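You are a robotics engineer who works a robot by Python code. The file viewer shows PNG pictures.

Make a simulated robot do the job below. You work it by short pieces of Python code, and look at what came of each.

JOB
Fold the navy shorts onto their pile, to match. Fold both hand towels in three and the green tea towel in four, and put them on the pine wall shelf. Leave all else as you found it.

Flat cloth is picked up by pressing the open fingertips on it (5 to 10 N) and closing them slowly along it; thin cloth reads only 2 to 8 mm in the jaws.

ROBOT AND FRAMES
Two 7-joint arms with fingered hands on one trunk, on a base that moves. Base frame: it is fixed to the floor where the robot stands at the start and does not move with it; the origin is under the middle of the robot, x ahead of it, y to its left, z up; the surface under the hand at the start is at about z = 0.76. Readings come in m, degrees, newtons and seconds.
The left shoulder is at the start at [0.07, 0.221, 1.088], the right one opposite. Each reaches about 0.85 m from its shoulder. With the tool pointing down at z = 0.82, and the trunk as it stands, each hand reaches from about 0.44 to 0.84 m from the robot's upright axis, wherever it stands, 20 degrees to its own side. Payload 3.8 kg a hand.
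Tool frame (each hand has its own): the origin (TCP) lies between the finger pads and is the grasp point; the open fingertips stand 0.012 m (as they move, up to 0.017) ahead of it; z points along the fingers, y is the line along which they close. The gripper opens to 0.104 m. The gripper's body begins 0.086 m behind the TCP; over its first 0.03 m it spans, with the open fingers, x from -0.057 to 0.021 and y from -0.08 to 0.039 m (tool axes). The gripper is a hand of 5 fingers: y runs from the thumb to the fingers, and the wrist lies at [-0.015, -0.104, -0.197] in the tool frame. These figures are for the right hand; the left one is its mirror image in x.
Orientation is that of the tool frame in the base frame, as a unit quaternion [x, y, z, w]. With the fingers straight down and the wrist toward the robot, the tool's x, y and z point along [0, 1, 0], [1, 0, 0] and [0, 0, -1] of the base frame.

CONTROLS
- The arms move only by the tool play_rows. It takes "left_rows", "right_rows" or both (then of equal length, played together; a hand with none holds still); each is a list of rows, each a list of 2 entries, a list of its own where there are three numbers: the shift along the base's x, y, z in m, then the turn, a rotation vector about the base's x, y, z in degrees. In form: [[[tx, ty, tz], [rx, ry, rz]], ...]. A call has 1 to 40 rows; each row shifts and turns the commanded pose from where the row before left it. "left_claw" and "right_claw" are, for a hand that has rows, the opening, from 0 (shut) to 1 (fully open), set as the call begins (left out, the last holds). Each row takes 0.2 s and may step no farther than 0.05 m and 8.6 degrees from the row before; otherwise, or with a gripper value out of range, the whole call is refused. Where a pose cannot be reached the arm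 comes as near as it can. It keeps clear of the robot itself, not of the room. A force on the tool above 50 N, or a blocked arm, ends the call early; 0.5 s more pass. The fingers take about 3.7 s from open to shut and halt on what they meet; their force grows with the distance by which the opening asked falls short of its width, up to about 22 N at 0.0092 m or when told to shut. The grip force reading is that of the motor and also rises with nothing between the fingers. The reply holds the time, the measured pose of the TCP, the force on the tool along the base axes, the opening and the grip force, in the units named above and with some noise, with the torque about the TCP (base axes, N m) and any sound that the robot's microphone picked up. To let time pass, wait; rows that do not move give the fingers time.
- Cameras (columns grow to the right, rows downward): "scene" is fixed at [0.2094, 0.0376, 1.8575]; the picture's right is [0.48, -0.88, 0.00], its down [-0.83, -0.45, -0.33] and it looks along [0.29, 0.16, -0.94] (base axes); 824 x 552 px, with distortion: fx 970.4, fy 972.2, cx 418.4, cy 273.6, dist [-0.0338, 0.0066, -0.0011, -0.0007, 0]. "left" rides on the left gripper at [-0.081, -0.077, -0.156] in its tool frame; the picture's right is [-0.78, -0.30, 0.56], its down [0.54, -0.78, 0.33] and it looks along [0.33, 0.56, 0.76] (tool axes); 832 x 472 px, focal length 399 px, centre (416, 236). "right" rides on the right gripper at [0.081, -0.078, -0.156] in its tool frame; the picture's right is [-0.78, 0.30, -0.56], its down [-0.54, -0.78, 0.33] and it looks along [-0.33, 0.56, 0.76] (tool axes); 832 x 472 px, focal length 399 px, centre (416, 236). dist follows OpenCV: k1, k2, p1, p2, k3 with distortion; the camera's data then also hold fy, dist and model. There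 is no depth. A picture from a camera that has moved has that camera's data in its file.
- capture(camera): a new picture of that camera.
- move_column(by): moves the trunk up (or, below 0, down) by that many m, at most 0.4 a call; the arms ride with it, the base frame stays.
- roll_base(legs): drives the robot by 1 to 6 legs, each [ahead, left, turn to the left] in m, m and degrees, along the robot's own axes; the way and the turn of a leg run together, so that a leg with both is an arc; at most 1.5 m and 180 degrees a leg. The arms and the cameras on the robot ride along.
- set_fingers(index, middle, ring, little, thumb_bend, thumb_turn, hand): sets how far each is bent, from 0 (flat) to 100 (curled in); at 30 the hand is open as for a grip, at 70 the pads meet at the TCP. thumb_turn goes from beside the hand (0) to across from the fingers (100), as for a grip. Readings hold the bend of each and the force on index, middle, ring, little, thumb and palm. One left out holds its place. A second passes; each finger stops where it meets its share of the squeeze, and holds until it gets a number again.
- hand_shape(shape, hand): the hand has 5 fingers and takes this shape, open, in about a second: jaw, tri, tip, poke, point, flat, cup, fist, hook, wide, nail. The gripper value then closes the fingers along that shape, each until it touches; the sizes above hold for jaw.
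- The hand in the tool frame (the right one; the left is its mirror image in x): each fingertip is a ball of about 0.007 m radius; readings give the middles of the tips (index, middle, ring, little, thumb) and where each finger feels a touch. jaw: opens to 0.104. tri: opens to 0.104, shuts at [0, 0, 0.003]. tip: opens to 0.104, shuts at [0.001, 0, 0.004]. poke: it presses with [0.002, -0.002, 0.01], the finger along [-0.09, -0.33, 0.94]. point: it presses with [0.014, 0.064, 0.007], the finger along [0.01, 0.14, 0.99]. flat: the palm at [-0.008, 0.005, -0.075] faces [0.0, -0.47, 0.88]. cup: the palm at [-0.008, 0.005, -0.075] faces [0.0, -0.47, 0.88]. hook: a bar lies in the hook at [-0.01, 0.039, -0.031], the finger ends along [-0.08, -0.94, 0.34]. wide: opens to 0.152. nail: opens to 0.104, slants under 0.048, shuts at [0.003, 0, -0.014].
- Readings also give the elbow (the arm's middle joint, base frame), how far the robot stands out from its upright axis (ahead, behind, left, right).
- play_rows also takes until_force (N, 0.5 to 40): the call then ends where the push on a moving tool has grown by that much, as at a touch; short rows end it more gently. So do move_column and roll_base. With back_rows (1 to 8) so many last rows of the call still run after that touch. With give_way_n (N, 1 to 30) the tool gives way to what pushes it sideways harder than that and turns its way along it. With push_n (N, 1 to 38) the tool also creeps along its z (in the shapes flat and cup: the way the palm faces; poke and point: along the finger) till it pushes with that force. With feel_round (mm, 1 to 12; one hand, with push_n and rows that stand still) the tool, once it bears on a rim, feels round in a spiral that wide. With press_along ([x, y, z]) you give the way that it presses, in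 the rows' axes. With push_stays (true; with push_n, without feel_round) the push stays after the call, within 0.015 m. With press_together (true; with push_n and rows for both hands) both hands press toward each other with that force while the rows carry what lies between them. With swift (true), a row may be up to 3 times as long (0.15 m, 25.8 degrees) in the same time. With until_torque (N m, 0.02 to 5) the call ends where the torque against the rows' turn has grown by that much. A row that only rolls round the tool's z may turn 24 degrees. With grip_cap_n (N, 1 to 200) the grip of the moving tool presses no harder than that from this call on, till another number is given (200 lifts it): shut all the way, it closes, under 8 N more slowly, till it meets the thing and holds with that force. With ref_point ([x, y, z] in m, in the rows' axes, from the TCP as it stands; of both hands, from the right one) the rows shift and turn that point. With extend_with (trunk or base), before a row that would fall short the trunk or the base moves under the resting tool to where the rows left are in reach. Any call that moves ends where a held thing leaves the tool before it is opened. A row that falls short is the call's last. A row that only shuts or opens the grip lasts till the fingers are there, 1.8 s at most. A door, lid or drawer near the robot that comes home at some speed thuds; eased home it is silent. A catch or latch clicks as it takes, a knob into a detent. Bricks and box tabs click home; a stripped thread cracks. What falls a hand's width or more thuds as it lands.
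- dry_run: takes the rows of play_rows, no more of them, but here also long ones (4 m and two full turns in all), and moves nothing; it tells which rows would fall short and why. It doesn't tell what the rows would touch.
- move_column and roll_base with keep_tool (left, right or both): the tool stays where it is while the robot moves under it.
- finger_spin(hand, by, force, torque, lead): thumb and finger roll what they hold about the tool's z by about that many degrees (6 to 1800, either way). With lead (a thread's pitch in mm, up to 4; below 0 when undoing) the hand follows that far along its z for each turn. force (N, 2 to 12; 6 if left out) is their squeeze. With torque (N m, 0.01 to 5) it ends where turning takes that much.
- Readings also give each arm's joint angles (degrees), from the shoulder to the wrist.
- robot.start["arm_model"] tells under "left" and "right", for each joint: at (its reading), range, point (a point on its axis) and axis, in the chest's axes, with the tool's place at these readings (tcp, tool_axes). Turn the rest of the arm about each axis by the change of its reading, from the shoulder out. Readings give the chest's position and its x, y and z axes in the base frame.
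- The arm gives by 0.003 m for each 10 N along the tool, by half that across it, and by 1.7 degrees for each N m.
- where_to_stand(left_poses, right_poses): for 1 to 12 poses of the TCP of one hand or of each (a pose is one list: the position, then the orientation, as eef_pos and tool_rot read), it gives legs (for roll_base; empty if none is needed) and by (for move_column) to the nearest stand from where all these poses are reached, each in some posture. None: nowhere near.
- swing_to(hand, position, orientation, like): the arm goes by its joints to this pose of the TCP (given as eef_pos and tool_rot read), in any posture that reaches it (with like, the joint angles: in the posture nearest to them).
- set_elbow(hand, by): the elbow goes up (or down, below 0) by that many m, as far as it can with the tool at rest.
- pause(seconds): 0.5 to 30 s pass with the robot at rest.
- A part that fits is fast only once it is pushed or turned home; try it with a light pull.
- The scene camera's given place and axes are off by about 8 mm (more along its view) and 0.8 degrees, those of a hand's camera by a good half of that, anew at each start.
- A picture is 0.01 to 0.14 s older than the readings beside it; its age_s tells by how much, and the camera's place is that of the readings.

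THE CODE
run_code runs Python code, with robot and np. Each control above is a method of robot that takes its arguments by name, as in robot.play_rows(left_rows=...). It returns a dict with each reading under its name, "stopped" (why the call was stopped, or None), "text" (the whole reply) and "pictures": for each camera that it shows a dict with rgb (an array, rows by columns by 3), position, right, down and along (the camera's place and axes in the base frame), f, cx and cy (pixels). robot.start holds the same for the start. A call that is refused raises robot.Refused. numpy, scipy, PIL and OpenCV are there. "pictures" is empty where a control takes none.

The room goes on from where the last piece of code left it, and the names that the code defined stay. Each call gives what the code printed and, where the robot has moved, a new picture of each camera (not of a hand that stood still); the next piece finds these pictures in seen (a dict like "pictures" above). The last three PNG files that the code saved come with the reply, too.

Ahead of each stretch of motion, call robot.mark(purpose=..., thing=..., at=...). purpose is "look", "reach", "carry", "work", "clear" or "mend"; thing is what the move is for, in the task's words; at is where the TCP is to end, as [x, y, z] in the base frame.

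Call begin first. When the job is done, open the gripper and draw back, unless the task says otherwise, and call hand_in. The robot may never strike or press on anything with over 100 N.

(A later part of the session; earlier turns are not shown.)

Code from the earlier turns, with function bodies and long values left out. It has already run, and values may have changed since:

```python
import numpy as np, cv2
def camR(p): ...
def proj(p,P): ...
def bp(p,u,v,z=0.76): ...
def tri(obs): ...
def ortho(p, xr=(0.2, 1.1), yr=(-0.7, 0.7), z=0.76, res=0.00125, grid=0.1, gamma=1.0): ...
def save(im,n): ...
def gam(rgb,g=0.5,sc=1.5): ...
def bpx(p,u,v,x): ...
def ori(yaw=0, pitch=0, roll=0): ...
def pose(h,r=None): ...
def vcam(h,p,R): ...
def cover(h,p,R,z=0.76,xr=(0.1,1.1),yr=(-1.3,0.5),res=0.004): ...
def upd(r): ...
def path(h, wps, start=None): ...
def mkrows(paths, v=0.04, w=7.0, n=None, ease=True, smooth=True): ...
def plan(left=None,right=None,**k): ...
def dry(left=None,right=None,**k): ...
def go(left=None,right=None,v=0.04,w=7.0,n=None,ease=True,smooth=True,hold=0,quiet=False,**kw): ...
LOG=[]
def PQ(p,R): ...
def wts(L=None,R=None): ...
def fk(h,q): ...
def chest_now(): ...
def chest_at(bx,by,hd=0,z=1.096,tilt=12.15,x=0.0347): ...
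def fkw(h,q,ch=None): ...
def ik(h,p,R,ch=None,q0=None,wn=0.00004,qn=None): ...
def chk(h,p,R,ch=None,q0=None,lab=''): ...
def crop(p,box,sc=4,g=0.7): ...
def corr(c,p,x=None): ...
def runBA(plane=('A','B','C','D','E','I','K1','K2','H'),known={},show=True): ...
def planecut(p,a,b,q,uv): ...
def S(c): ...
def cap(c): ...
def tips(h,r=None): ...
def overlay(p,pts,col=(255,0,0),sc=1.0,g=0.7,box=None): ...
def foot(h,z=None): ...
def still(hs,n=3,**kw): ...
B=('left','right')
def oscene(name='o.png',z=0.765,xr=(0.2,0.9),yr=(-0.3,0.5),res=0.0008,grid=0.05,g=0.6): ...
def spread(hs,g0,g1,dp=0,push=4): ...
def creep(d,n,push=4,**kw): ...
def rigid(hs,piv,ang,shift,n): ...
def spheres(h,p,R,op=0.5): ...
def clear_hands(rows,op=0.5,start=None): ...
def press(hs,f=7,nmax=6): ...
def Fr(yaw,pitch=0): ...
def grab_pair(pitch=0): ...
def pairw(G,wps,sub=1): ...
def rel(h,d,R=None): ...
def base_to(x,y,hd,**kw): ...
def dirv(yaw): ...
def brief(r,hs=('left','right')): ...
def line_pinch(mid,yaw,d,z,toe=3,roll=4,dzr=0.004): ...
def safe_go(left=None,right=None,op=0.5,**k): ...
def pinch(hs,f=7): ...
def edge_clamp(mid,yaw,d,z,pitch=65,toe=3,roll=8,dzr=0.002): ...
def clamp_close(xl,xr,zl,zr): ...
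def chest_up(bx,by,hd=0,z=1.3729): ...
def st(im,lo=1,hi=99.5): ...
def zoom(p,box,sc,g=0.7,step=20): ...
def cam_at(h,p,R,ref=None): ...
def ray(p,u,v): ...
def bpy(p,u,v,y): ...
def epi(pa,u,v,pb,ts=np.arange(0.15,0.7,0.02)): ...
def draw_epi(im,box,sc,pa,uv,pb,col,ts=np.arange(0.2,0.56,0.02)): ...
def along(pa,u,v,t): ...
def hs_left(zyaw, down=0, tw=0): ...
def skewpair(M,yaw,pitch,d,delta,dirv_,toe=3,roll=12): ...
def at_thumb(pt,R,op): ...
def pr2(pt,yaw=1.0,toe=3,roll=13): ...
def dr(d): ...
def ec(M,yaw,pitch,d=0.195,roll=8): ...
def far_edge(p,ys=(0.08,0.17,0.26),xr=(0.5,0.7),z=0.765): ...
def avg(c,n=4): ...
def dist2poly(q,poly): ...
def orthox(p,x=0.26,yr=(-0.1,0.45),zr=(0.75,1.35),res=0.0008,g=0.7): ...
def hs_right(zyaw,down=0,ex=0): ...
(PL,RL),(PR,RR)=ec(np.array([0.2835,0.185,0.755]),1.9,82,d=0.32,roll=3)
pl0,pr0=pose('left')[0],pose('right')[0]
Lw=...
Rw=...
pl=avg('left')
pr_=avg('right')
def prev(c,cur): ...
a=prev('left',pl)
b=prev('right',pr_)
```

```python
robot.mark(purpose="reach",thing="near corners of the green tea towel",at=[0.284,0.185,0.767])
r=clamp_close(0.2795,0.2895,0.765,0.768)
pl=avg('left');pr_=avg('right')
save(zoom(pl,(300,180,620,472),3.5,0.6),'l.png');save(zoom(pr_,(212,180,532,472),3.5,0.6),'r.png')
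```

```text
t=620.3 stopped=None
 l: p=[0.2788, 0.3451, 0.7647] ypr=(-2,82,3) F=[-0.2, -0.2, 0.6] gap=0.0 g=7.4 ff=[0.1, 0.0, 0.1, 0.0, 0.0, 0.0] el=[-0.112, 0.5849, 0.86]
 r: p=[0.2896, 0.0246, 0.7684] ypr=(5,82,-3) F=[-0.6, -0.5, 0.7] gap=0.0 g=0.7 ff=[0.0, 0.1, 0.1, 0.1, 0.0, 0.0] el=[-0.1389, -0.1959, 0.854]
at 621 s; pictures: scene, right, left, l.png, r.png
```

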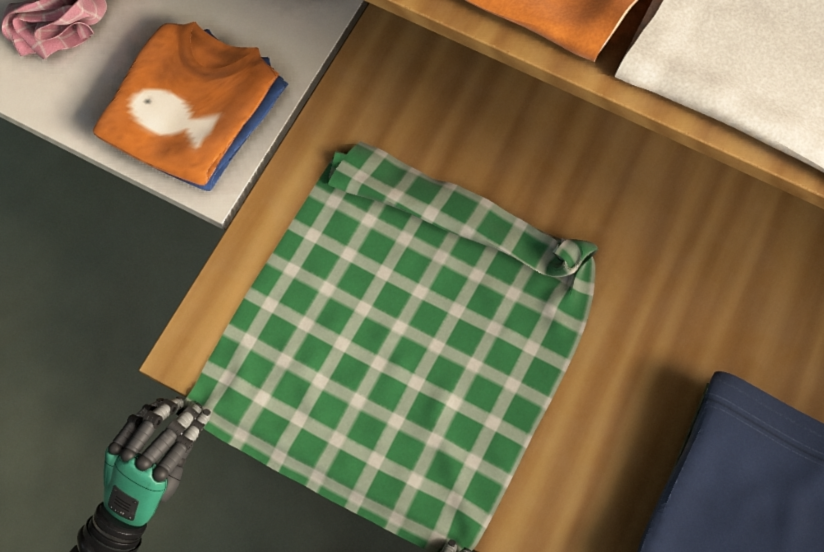

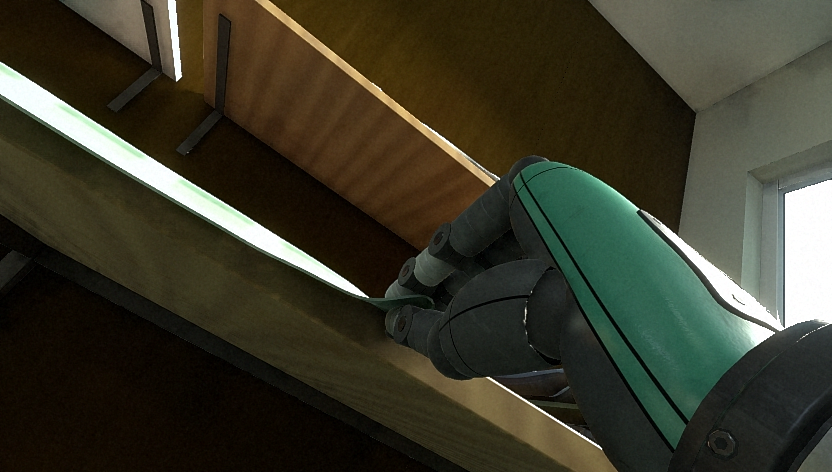

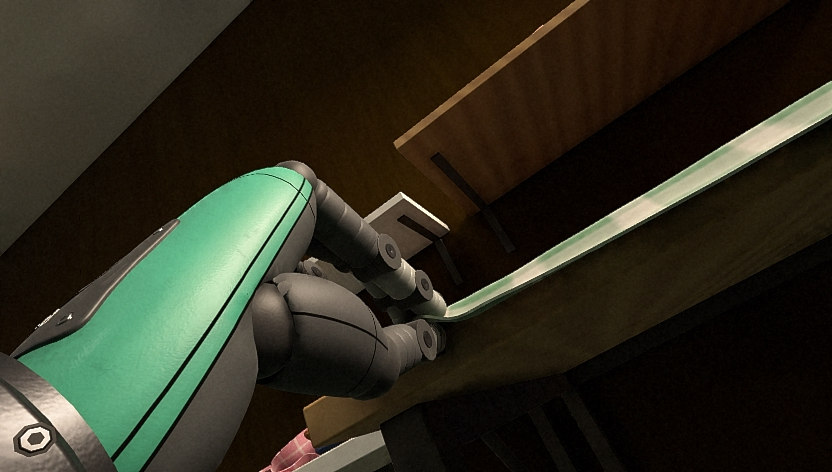

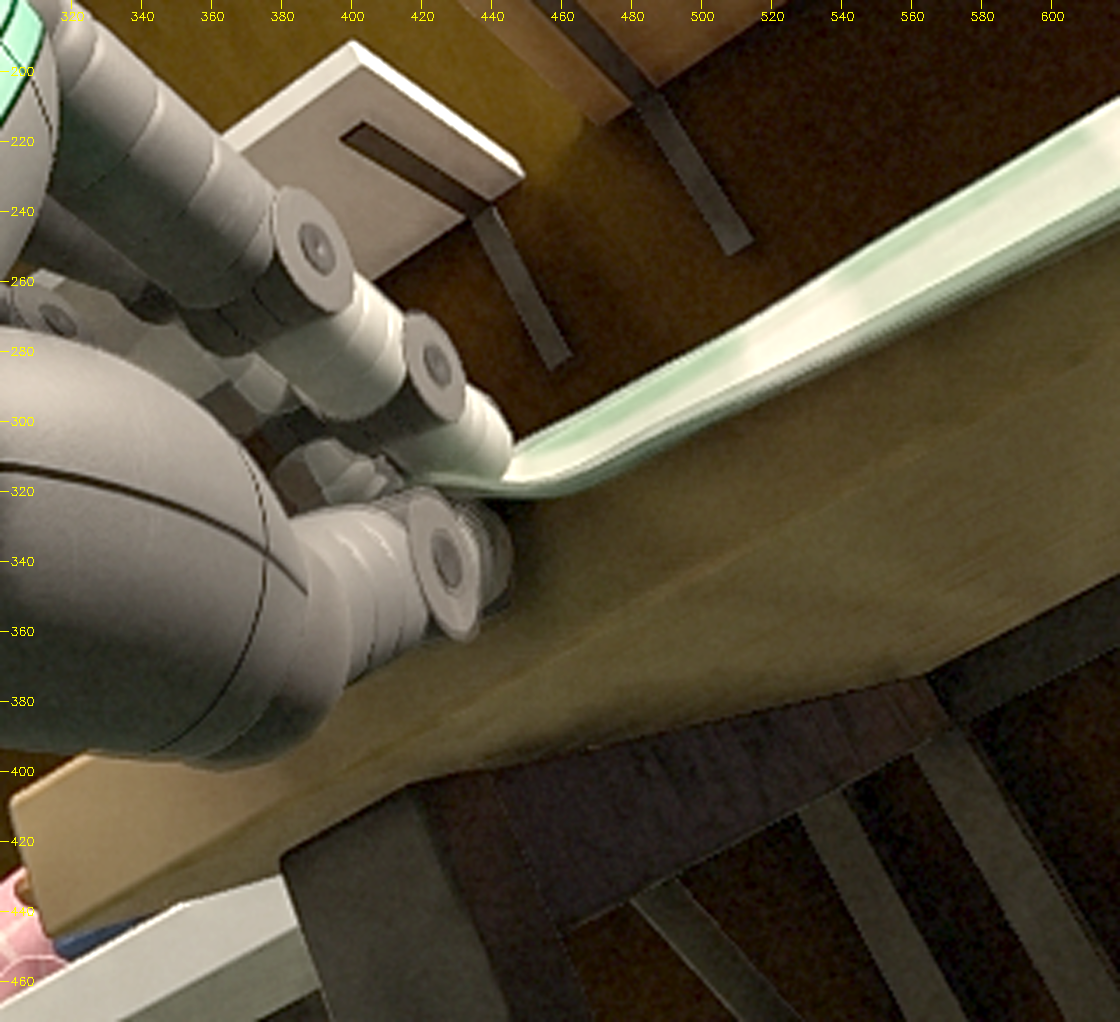

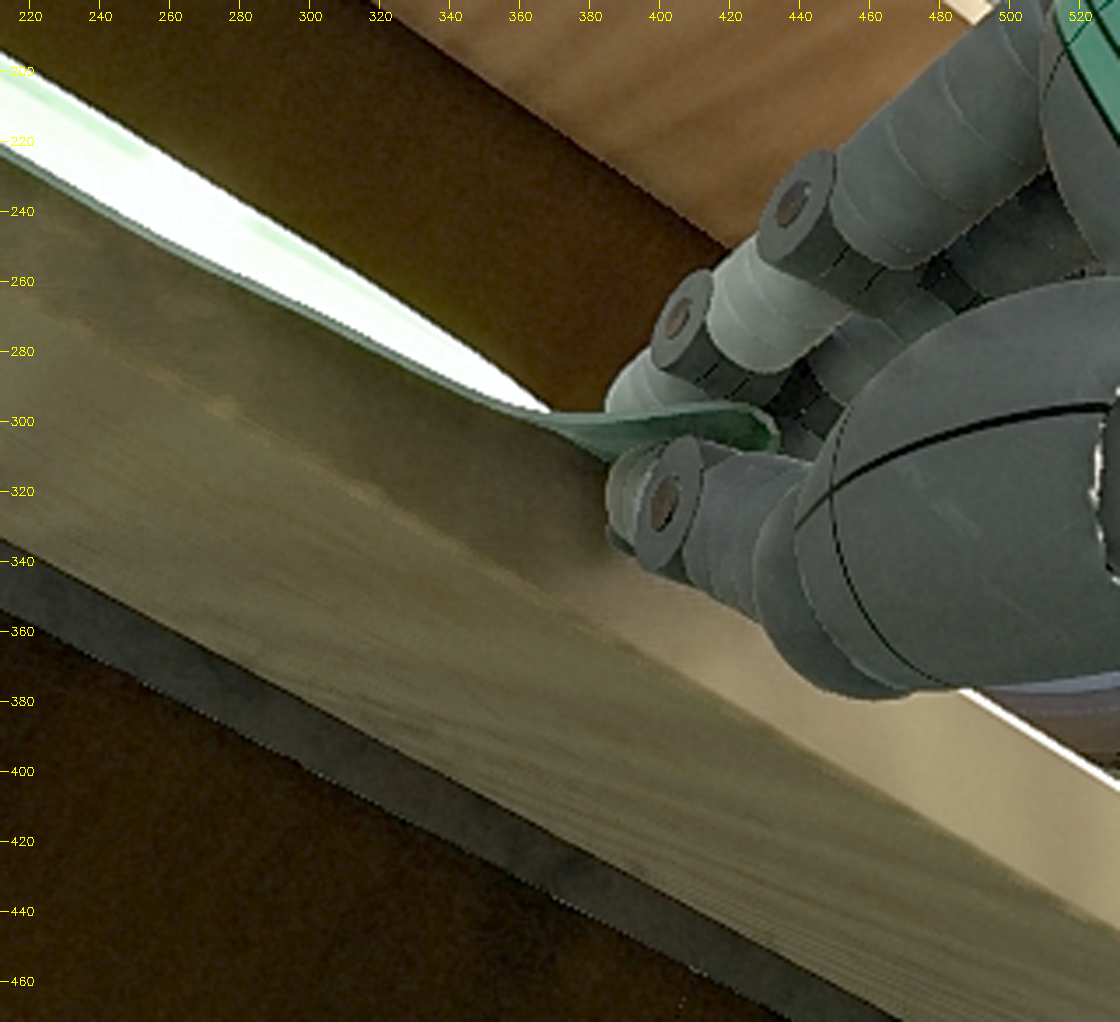

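```python
r=still(B,2)
assert min(r['left_grip_force'],r['right_grip_force'])>15 if 'left_grip_force' in r else True
G=grab_pair(82)
robot.mark(purpose="work",thing="green tea towel: lift it by two corners",at=[0.52,0.17,1.29])
L,Rr=pairw(G,[((0.295,0.184,0.86),1.9,76),((0.37,0.18,1.05),1.9,58),((0.46,0.172,1.22),1.9,45,0.002),((0.52,0.17,1.29),1.9,40,0.003)])
r=safe_go(left=L,right=Rr,op=0,v=0.03,w=5,hold=6)
ps=avg('scene'); save(gam(ps['rgb'],0.8,1.5),'s.png')
```

```text
t=622.0 stopped=None
 l: p=[0.2786, 0.3451, 0.7648] ypr=(-2,82,3) F=[-0.4, -0.2, 1.4] gap=0.0 g=22.1 ff=[0.1, 0.0, 0.1, 0.0, 0.1, 0.1] el=[-0.1121, 0.5861, 0.8599]
 r: p=[0.2893, 0.0244, 0.7683] ypr=(5,82,-2) F=[-0.2, -0.6, 0.4] gap=0.0 g=22.0 ff=[0.0, 0.1, 0.0, 0.0, 0.0, 0.1] el=[-0.14, -0.1973, 0.854]
pair [0.284 0.185 0.767] 1.9 0.3209
hand-hand min 0.124 (row 7), shelf min 0.156 (row 18)
t=627.5 stopped=None
 l: p=[0.5139, 0.3296, 1.289] ypr=(-3,40,-0) F=[0.3, -2.7, -0.5] gap=0.0 g=21.8 ff=[0.1, 0.0, 0.1, 0.1, 0.0, 0.0] el=[0.1089, 0.4822, 1.1421]
 r: p=[0.5265, 0.0098, 1.2911] ypr=(6,40,0) F=[-0.6, 2.2, -0.1] gap=0.0 g=22.4 ff=[0.0, 0.0, 0.0, 0.1, 0.0, 0.0] el=[0.0981, -0.116, 1.1501]
at 629 s; pictures: scene, right, left, s.png
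```

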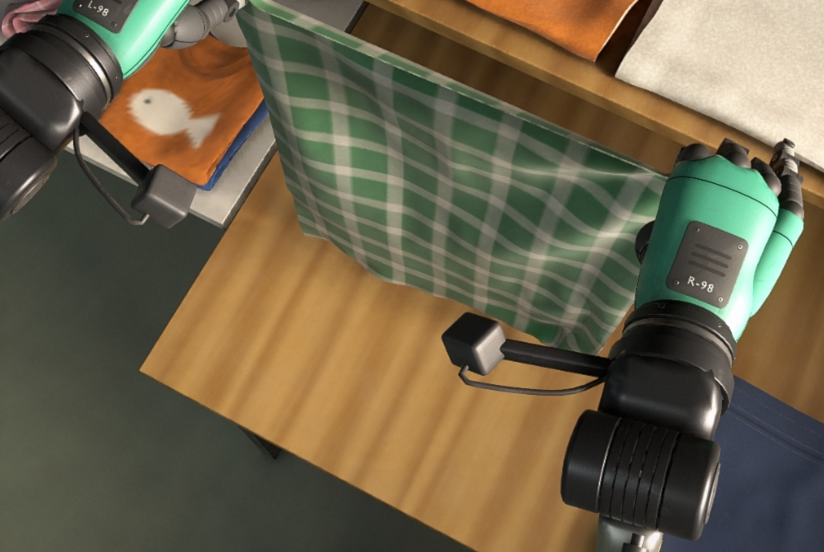

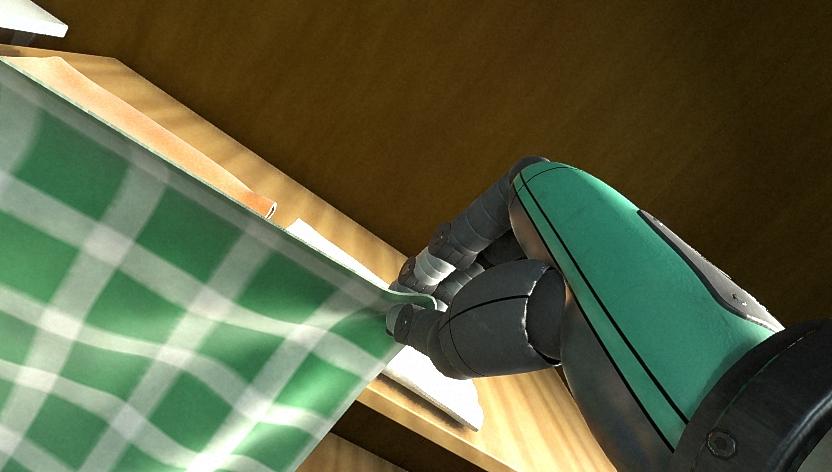

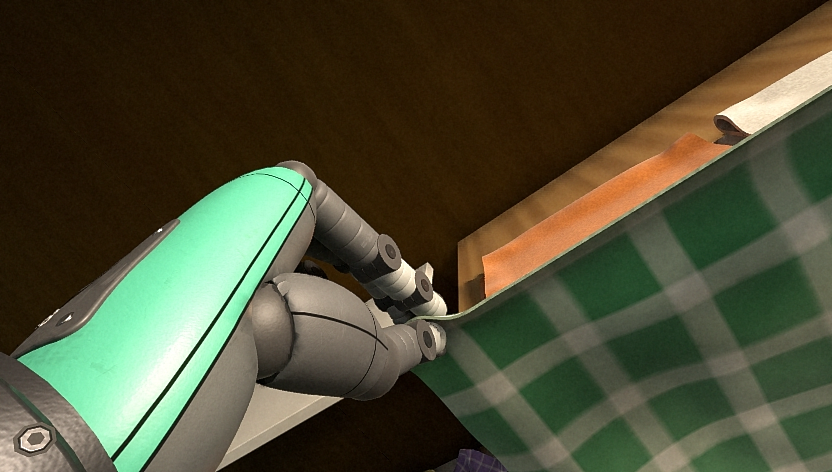

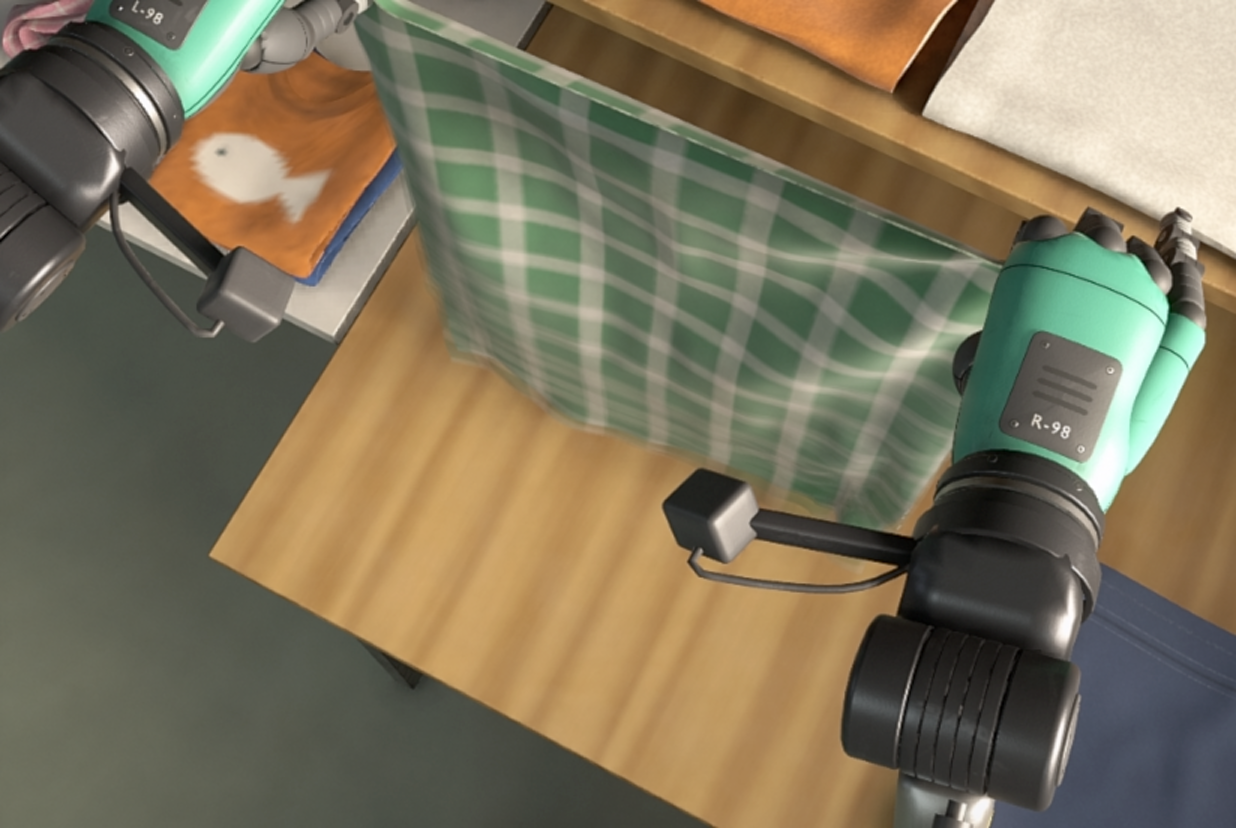

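```python
r=upd(robot.pause(seconds=2.0)); brief(r)
ps=avg('scene'); save(zoom(ps,(250,150,680,420),3,0.7),'s.png'); save(orthox(ps,x=0.52,yr=(-0.1,0.45),zr=(0.72,1.35)),'o.png')
```

```text
t=631.9 stopped=None
 l: p=[0.5139, 0.3297, 1.289] ypr=(-3,40,-0) F=[0.2, -2.9, -0.3] gap=0.0 g=22.1 ff=[0.1, 0.0, 0.0, 0.0, 0.0, 0.1] el=[0.1089, 0.4822, 1.1421]
 r: p=[0.5265, 0.0098, 1.291] ypr=(6,40,0) F=[-0.4, 2.4, -0.2] gap=0.0 g=21.2 ff=[0.0, 0.0, 0.0, 0.0, 0.0, 0.0] el=[0.0981, -0.116, 1.1501]
at 632 s; pictures: scene, s.png, o.png
```

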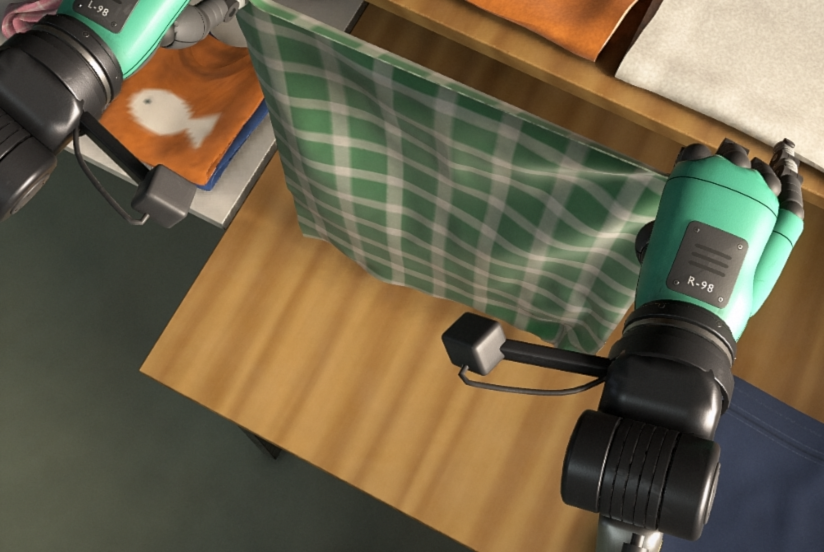

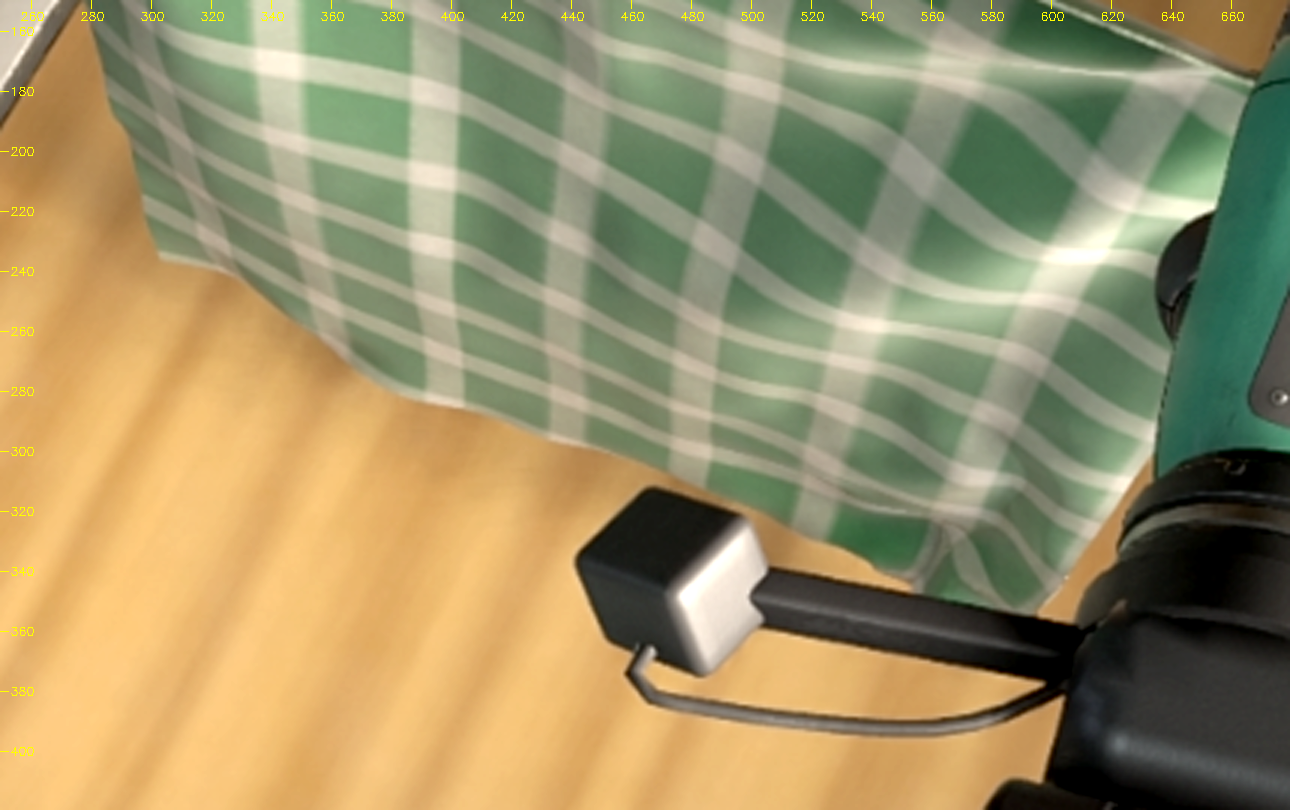

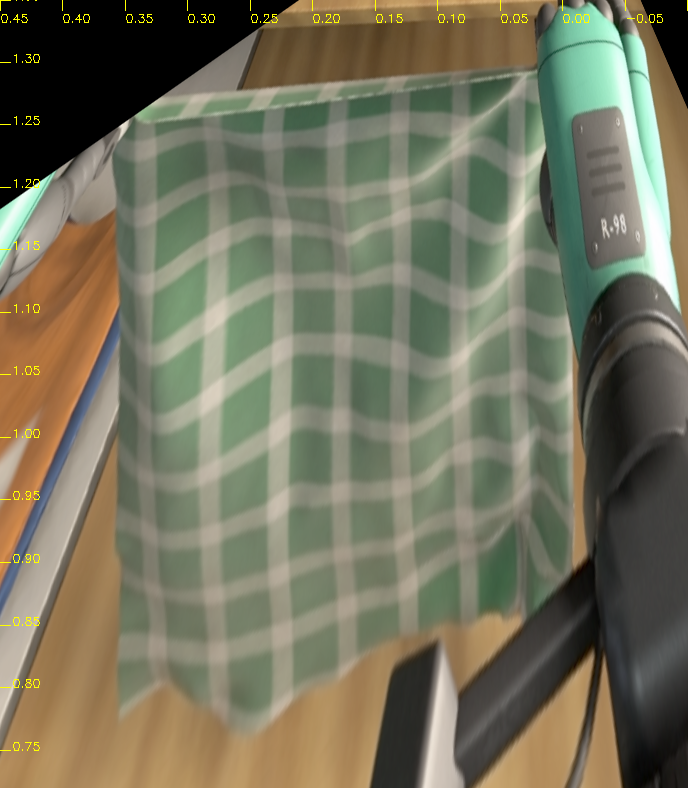

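```python
robot.mark(purpose="work",thing="green tea towel: first fold",at=[0.292,0.17,0.99])
W=[((0.556,0.17,1.268),1.9,42,0.001),((0.556,0.17,1.254),1.9,42,0.001)]
L,Rr=pairw(G,W); r=safe_go(left=L,right=Rr,op=0,v=0.008,w=5,hold=2)
W=[((0.522,0.169,1.228),1.9,42,0.001),((0.45,0.167,1.153),1.9,42,0.001),((0.36,0.164,1.061),1.9,42,0.001),((0.292,0.162,0.992),1.9,42,0.001)]
L,Rr=pairw(G,W); r=safe_go(left=L,right=Rr,op=0,v=0.018,w=5,hold=2)
ps=oscene('o.png',z=0.764,xr=(0.2,0.7),yr=(-0.1,0.48),res=0.0006)
```

```text
hand-hand min 0.125 (row 0), shelf min 0.108 (row 8)
t=634.2 stopped=None
 l: p=[0.5491, 0.33, 1.2536] ypr=(-2,42,-0) F=[0.5, -3.8, -0.1] gap=0.0 g=22.2 ff=[0.0, 0.0, 0.1, 0.0, 0.0, 0.0] el=[0.1129, 0.4741, 1.1259]
 r: p=[0.5622, 0.0097, 1.2564] ypr=(6,42,0) F=[-0.7, 2.9, -0.4] gap=0.0 g=22.0 ff=[0.0, 0.1, 0.0, 0.0, 0.0, 0.0] el=[0.103, -0.1082, 1.138]
hand-hand min 0.125 (row 0), shelf min 0.108 (row 0)
t=639.5 stopped=None
 l: p=[0.2856, 0.3253, 0.9894] ypr=(-2,42,-0) F=[0.5, -2.2, 0.1] gap=0.0 g=21.8 ff=[0.0, 0.0, 0.0, 0.0, 0.0, 0.0] el=[-0.038, 0.6389, 0.9589]
 r: p=[0.2992, -0.0003, 0.9924] ypr=(6,42,0) F=[-0.1, 1.3, 0.0] gap=0.0 g=21.8 ff=[0.0, 0.0, 0.0, 0.0, 0.1, 0.1] el=[-0.098, -0.3001, 1.0149]
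at 640 s; pictures: scene, right, left, o.png
```

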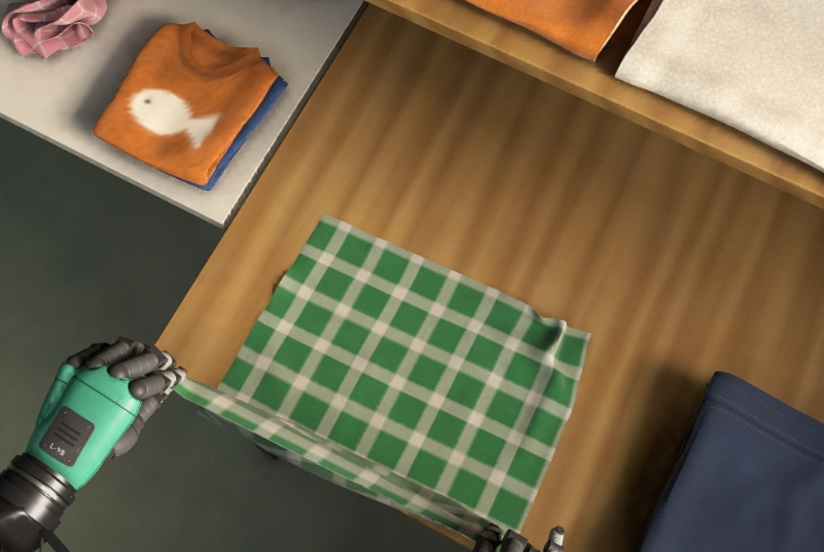

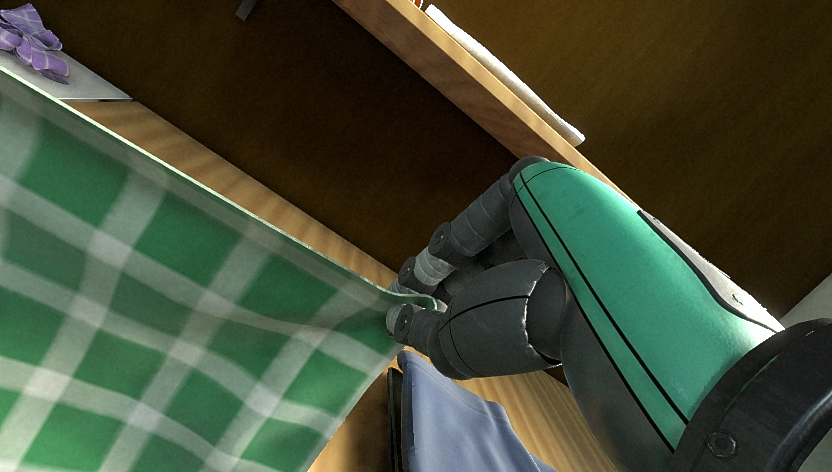

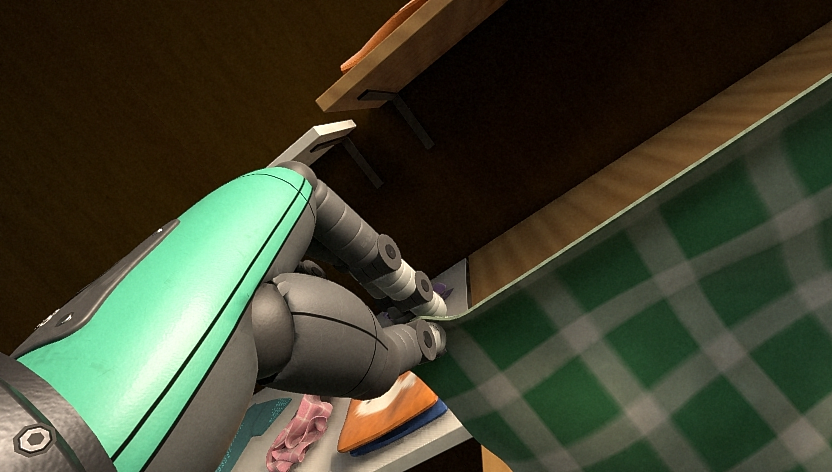

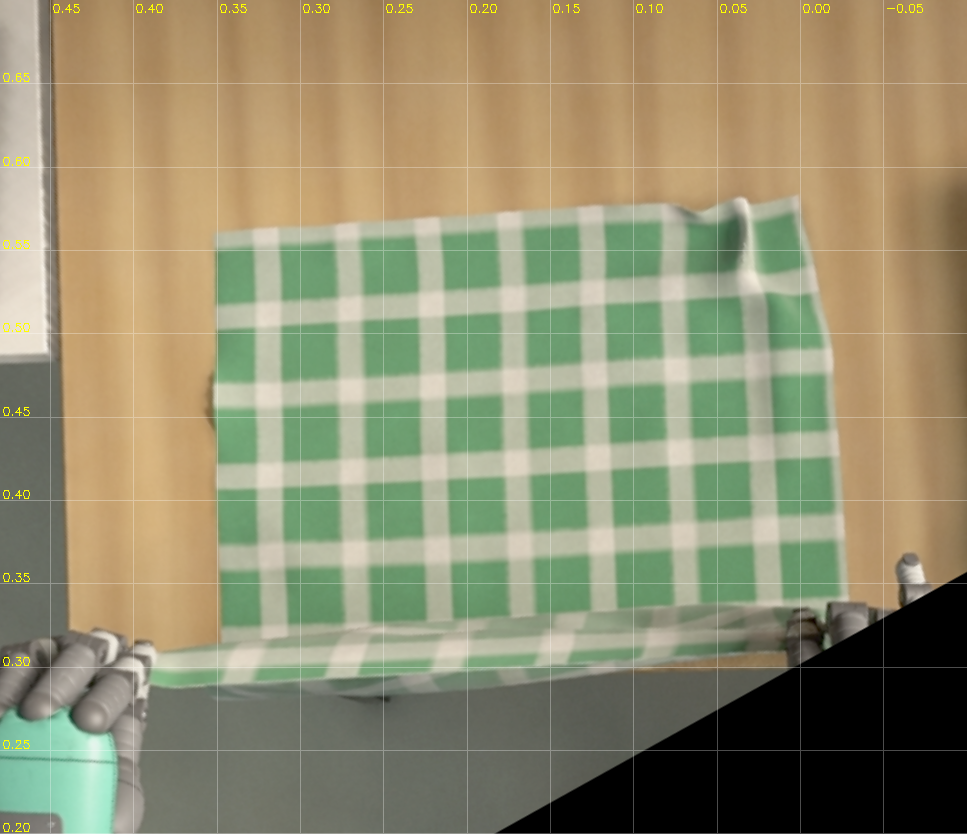

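```python
robot.mark(purpose="work",thing="green tea towel: first fold",at=[0.552,0.1615,0.788])
W=[((0.335,0.162,0.985),2.3,38,0.0),((0.385,0.162,0.967),2.8,33,0.0),((0.44,0.162,0.935),3.3,25,0.0),((0.494,0.162,0.887),3.7,16,0.0),((0.530,0.1615,0.835),3.8,9,0.0)]
L,Rr=pairw(G,W); r=safe_go(left=L,right=Rr,op=0,v=0.018,w=4,hold=1)
ps=oscene('o.png',z=0.764,xr=(0.25,0.7),yr=(-0.1,0.48),res=0.0006)
pl=avg('left');pr_=avg('right')
save(gam(pl['rgb'],0.6,1.5),'l.png');save(gam(pr_['rgb'],0.6,1.5),'r.png')
```

```text
hand-hand min 0.124 (row 3), shelf min 0.185 (row 12)
t=644.2 stopped=None
 l: p=[0.5179, 0.3204, 0.8344] ypr=(0,9,-3) F=[0.5, -2.7, 0.2] gap=0.0 g=21.9 ff=[0.0, 0.0, 0.1, 0.0, 0.1, 0.1] el=[0.0879, 0.484, 0.9781]
 r: p=[0.5424, 0.0025, 0.8353] ypr=(7,9,3) F=[-0.7, 2.7, -0.2] gap=0.0 g=21.7 ff=[0.0, 0.0, 0.0, 0.0, 0.1, 0.1] el=[0.091, -0.109, 1.0009]
at 644 s; pictures: scene, right, left, o.png, l.png, r.png
```

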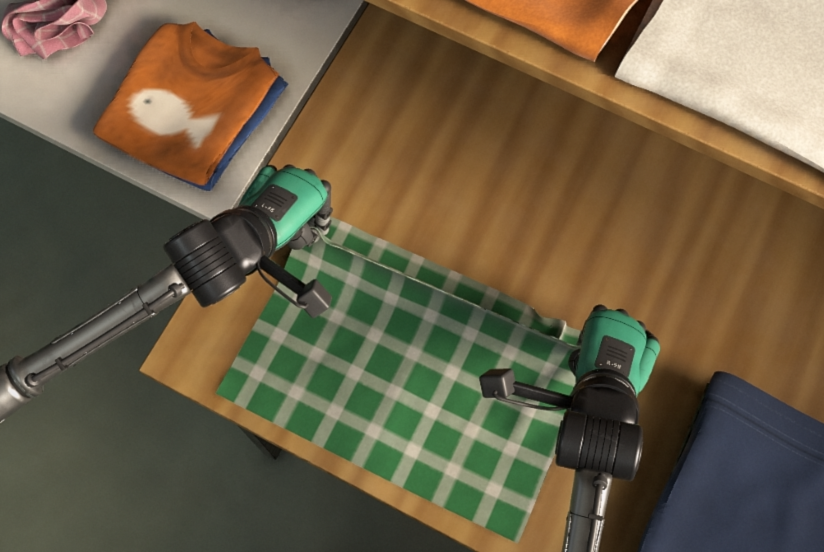

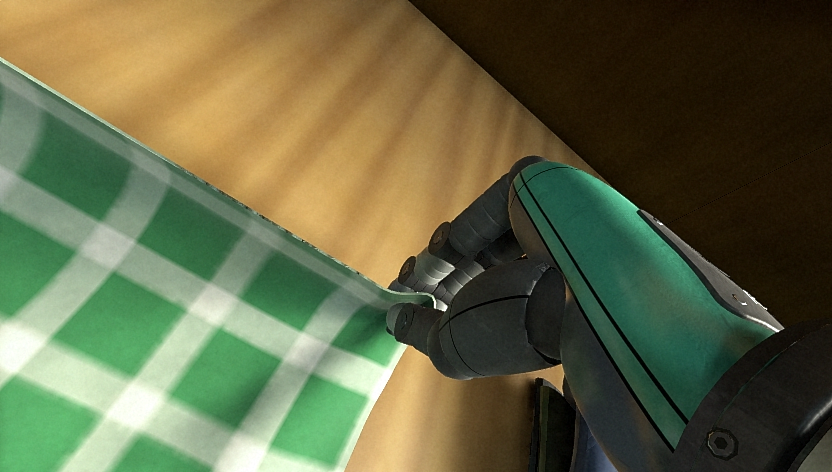

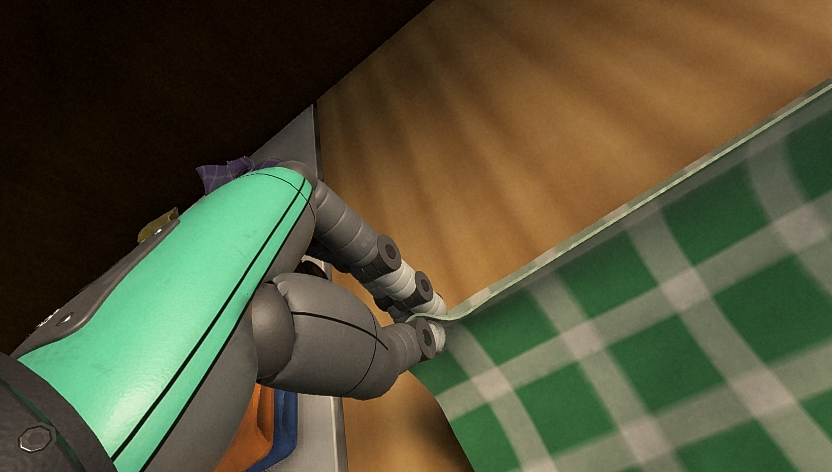

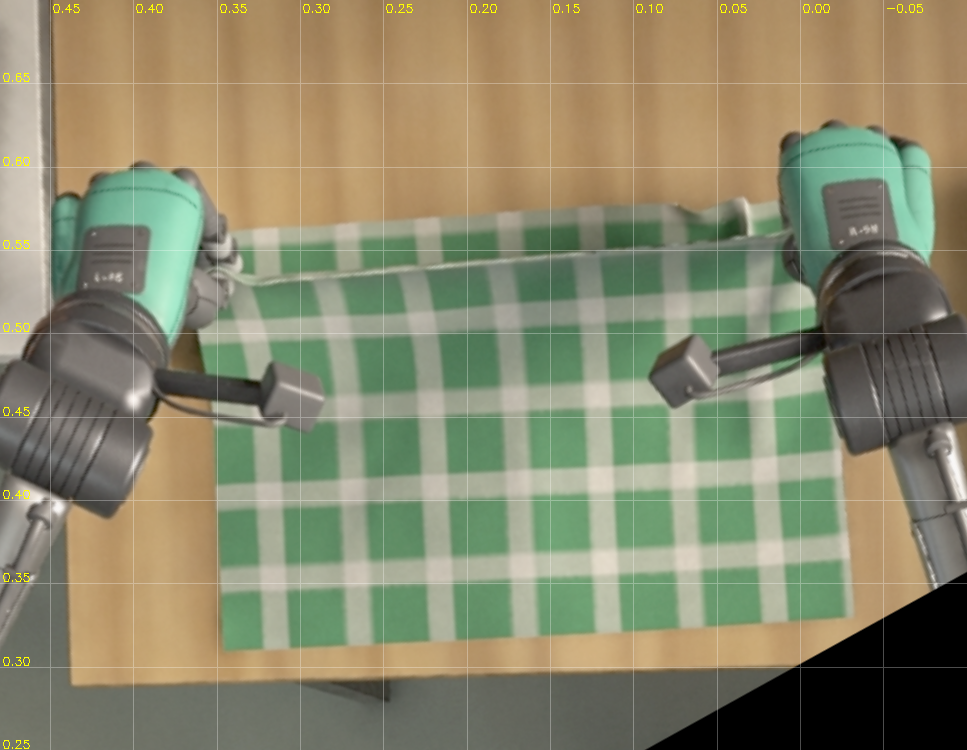

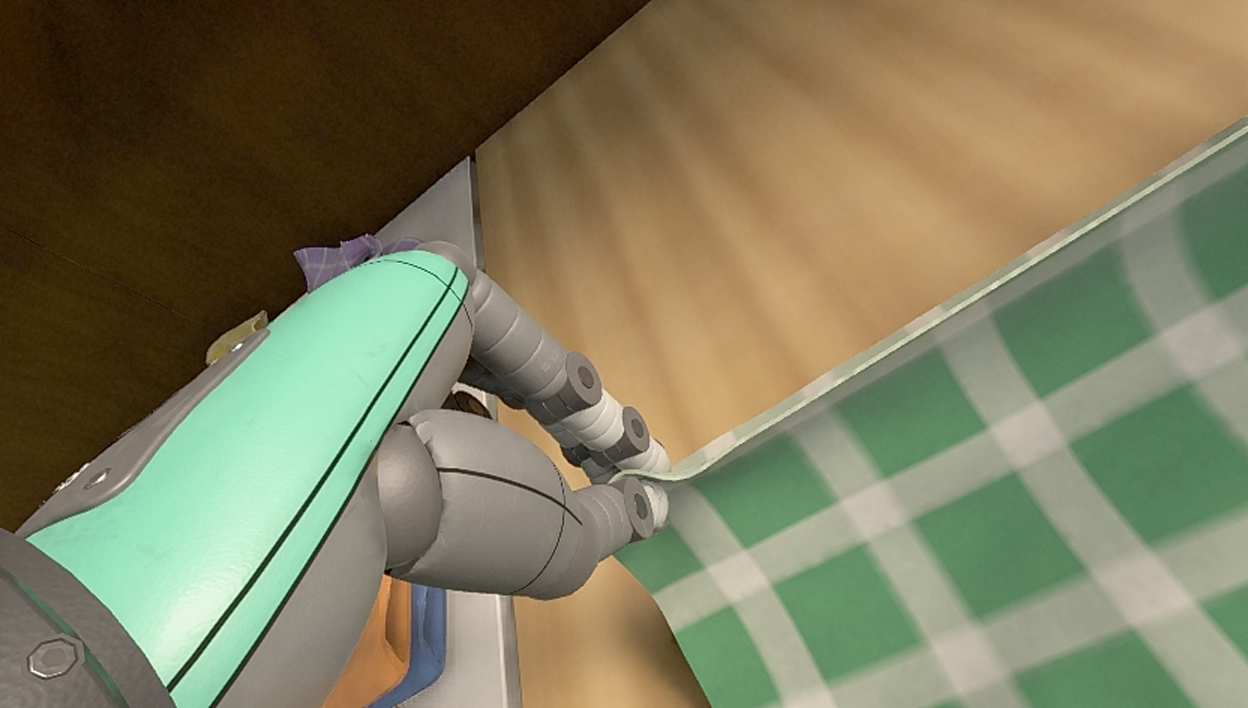

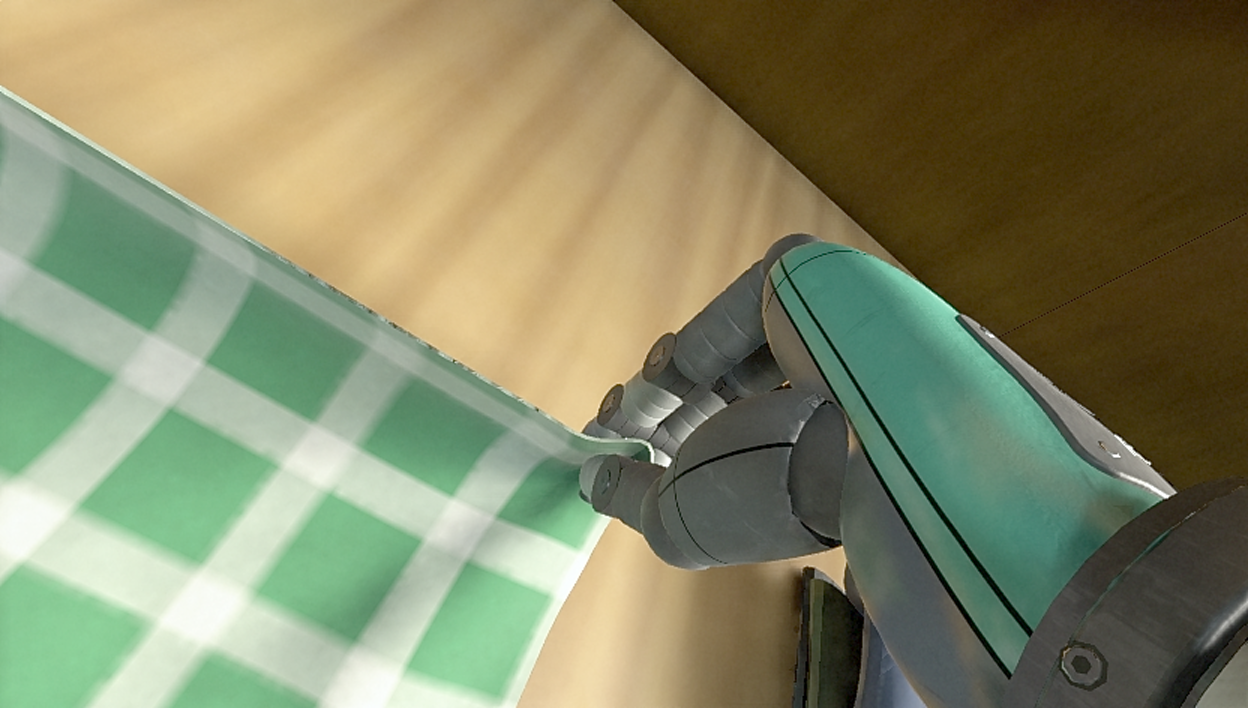

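```python
robot.mark(purpose="work",thing="green tea towel: first fold",at=[0.553,0.1615,0.787])
L,Rr=pairw(G,[((0.545,0.1615,0.806),3.6,5,-0.002),((0.553,0.1615,0.787),3.5,3,-0.003)]); r=safe_go(left=L,right=Rr,op=0,v=0.012,w=3,hold=1)
robot.mark(purpose="clear",thing="green tea towel",at=[0.553,0.1615,0.84])
r=still(B,5,left_claw=0.3,right_claw=0.3)
r=go(left=[rel('left',[0,0,0.055])],right=[rel('right',[0,0,0.055])],v=0.014)
ps=oscene('o.png',z=0.766,xr=(0.25,0.7),yr=(-0.1,0.48),res=0.0006)
```

```text
hand-hand min 0.121 (row 5), shelf min 0.182 (row 5)
Traceback (most recent call last):
  File "code211", line 3, in <module>
    L,Rr=pairw(G,[((0.545,0.1615,0.806),3.6,5,-0.002),((0.553,0.1615,0.787),3.5,3,-0.003)]); r=safe_go(left=L,right=Rr,op=0,v=0.012,w=3,hold=1)
                                                                                               ~~~~~~~^^^^^^^^^^^^^^^^^^^^^^^^^^^^^^^^^^^^^^^^^
  File "code73", line 6, in safe_go
    if 'every row' not in d['text']: raise RuntimeError('NOT MOVED: '+d['text'].split('\n')[0])
                                     ^^^^^^^^^^^^^^^^^^^^^^^^^^^^^^^^^^^^^^^^^^^^^^^^^^^^^^^^^^
RuntimeError: NOT MOVED: right hand would fall short: row 4, 5, 6 (row 4: the arm is stretched; short by 0.004 m and 0.0 degrees; the last pose is in reach with the trunk moved by -0.15 m; with extend_with the robot looks for a place from which the rows are in reach)
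at 644 s; pictures: scene
```

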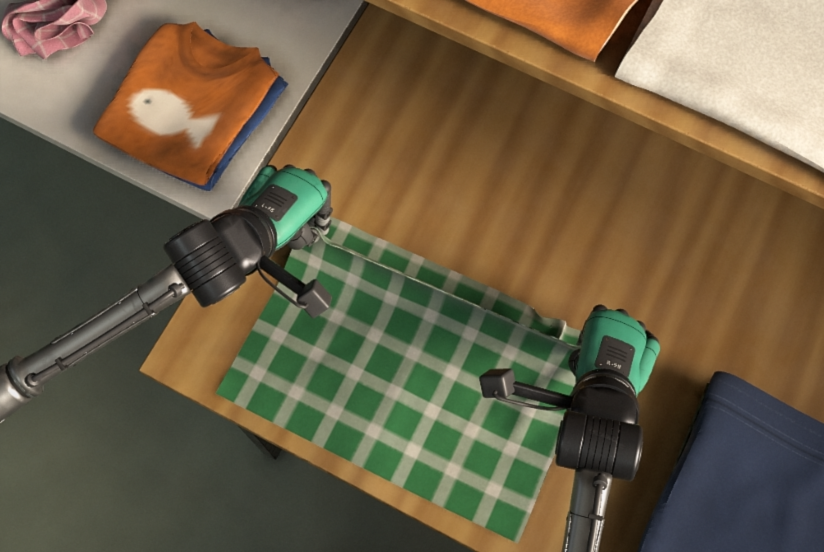

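```python
robot.mark(purpose="work",thing="green tea towel: first fold",at=[0.553,0.1615,0.787])
r=base_to(-0.14,0.175,0,keep_tool='both')
L,Rr=pairw(G,[((0.545,0.1615,0.806),3.6,5,-0.002),((0.553,0.1615,0.787),3.5,3,-0.003)]); r=safe_go(left=L,right=Rr,op=0,v=0.012,w=3,hold=1)
ps=oscene('o.png',z=0.766,xr=(0.25,0.7),yr=(-0.1,0.48),res=0.0006)
```

```text
t=647.3 stopped=None
 l: p=[0.5176, 0.3222, 0.8343] ypr=(0,9,-3) F=[0.6, -2.1, -0.5] gap=0.0 g=21.8 ff=[0.0, 0.0, 0.0, 0.0, 0.0, 0.1] el=[0.136, 0.5529, 0.946]
 r: p=[0.5425, 0.002, 0.835] ypr=(7,9,2) F=[-0.5, 1.6, -0.3] gap=0.0 g=21.1 ff=[0.1, 0.0, 0.1, 0.0, 0.1, 0.0] el=[0.136, -0.2101, 0.9672]
base [-0.1377, 0.1826, -0.1] [0.73, 0.36, 0.46, 0.47]
hand-hand min 0.121 (row 5), shelf min 0.182 (row 4)
t=649.2 stopped=None
 l: p=[0.5411, 0.3199, 0.7869] ypr=(0,3,-3) F=[0.1, -1.0, 0.1] gap=0.0 g=22.0 ff=[0.0, 0.0, 0.1, 0.1, 0.0, 0.1] el=[0.1519, 0.5241, 0.9419]
 r: p=[0.5641, 0.0035, 0.7877] ypr=(6,3,3) F=[-0.4, 0.1, -0.2] gap=0.0 g=22.2 ff=[0.0, 0.1, 0.0, 0.0, 0.1, 0.0] el=[0.156, -0.177, 0.9611]
at 649 s; pictures: scene, right, left, o.png
```

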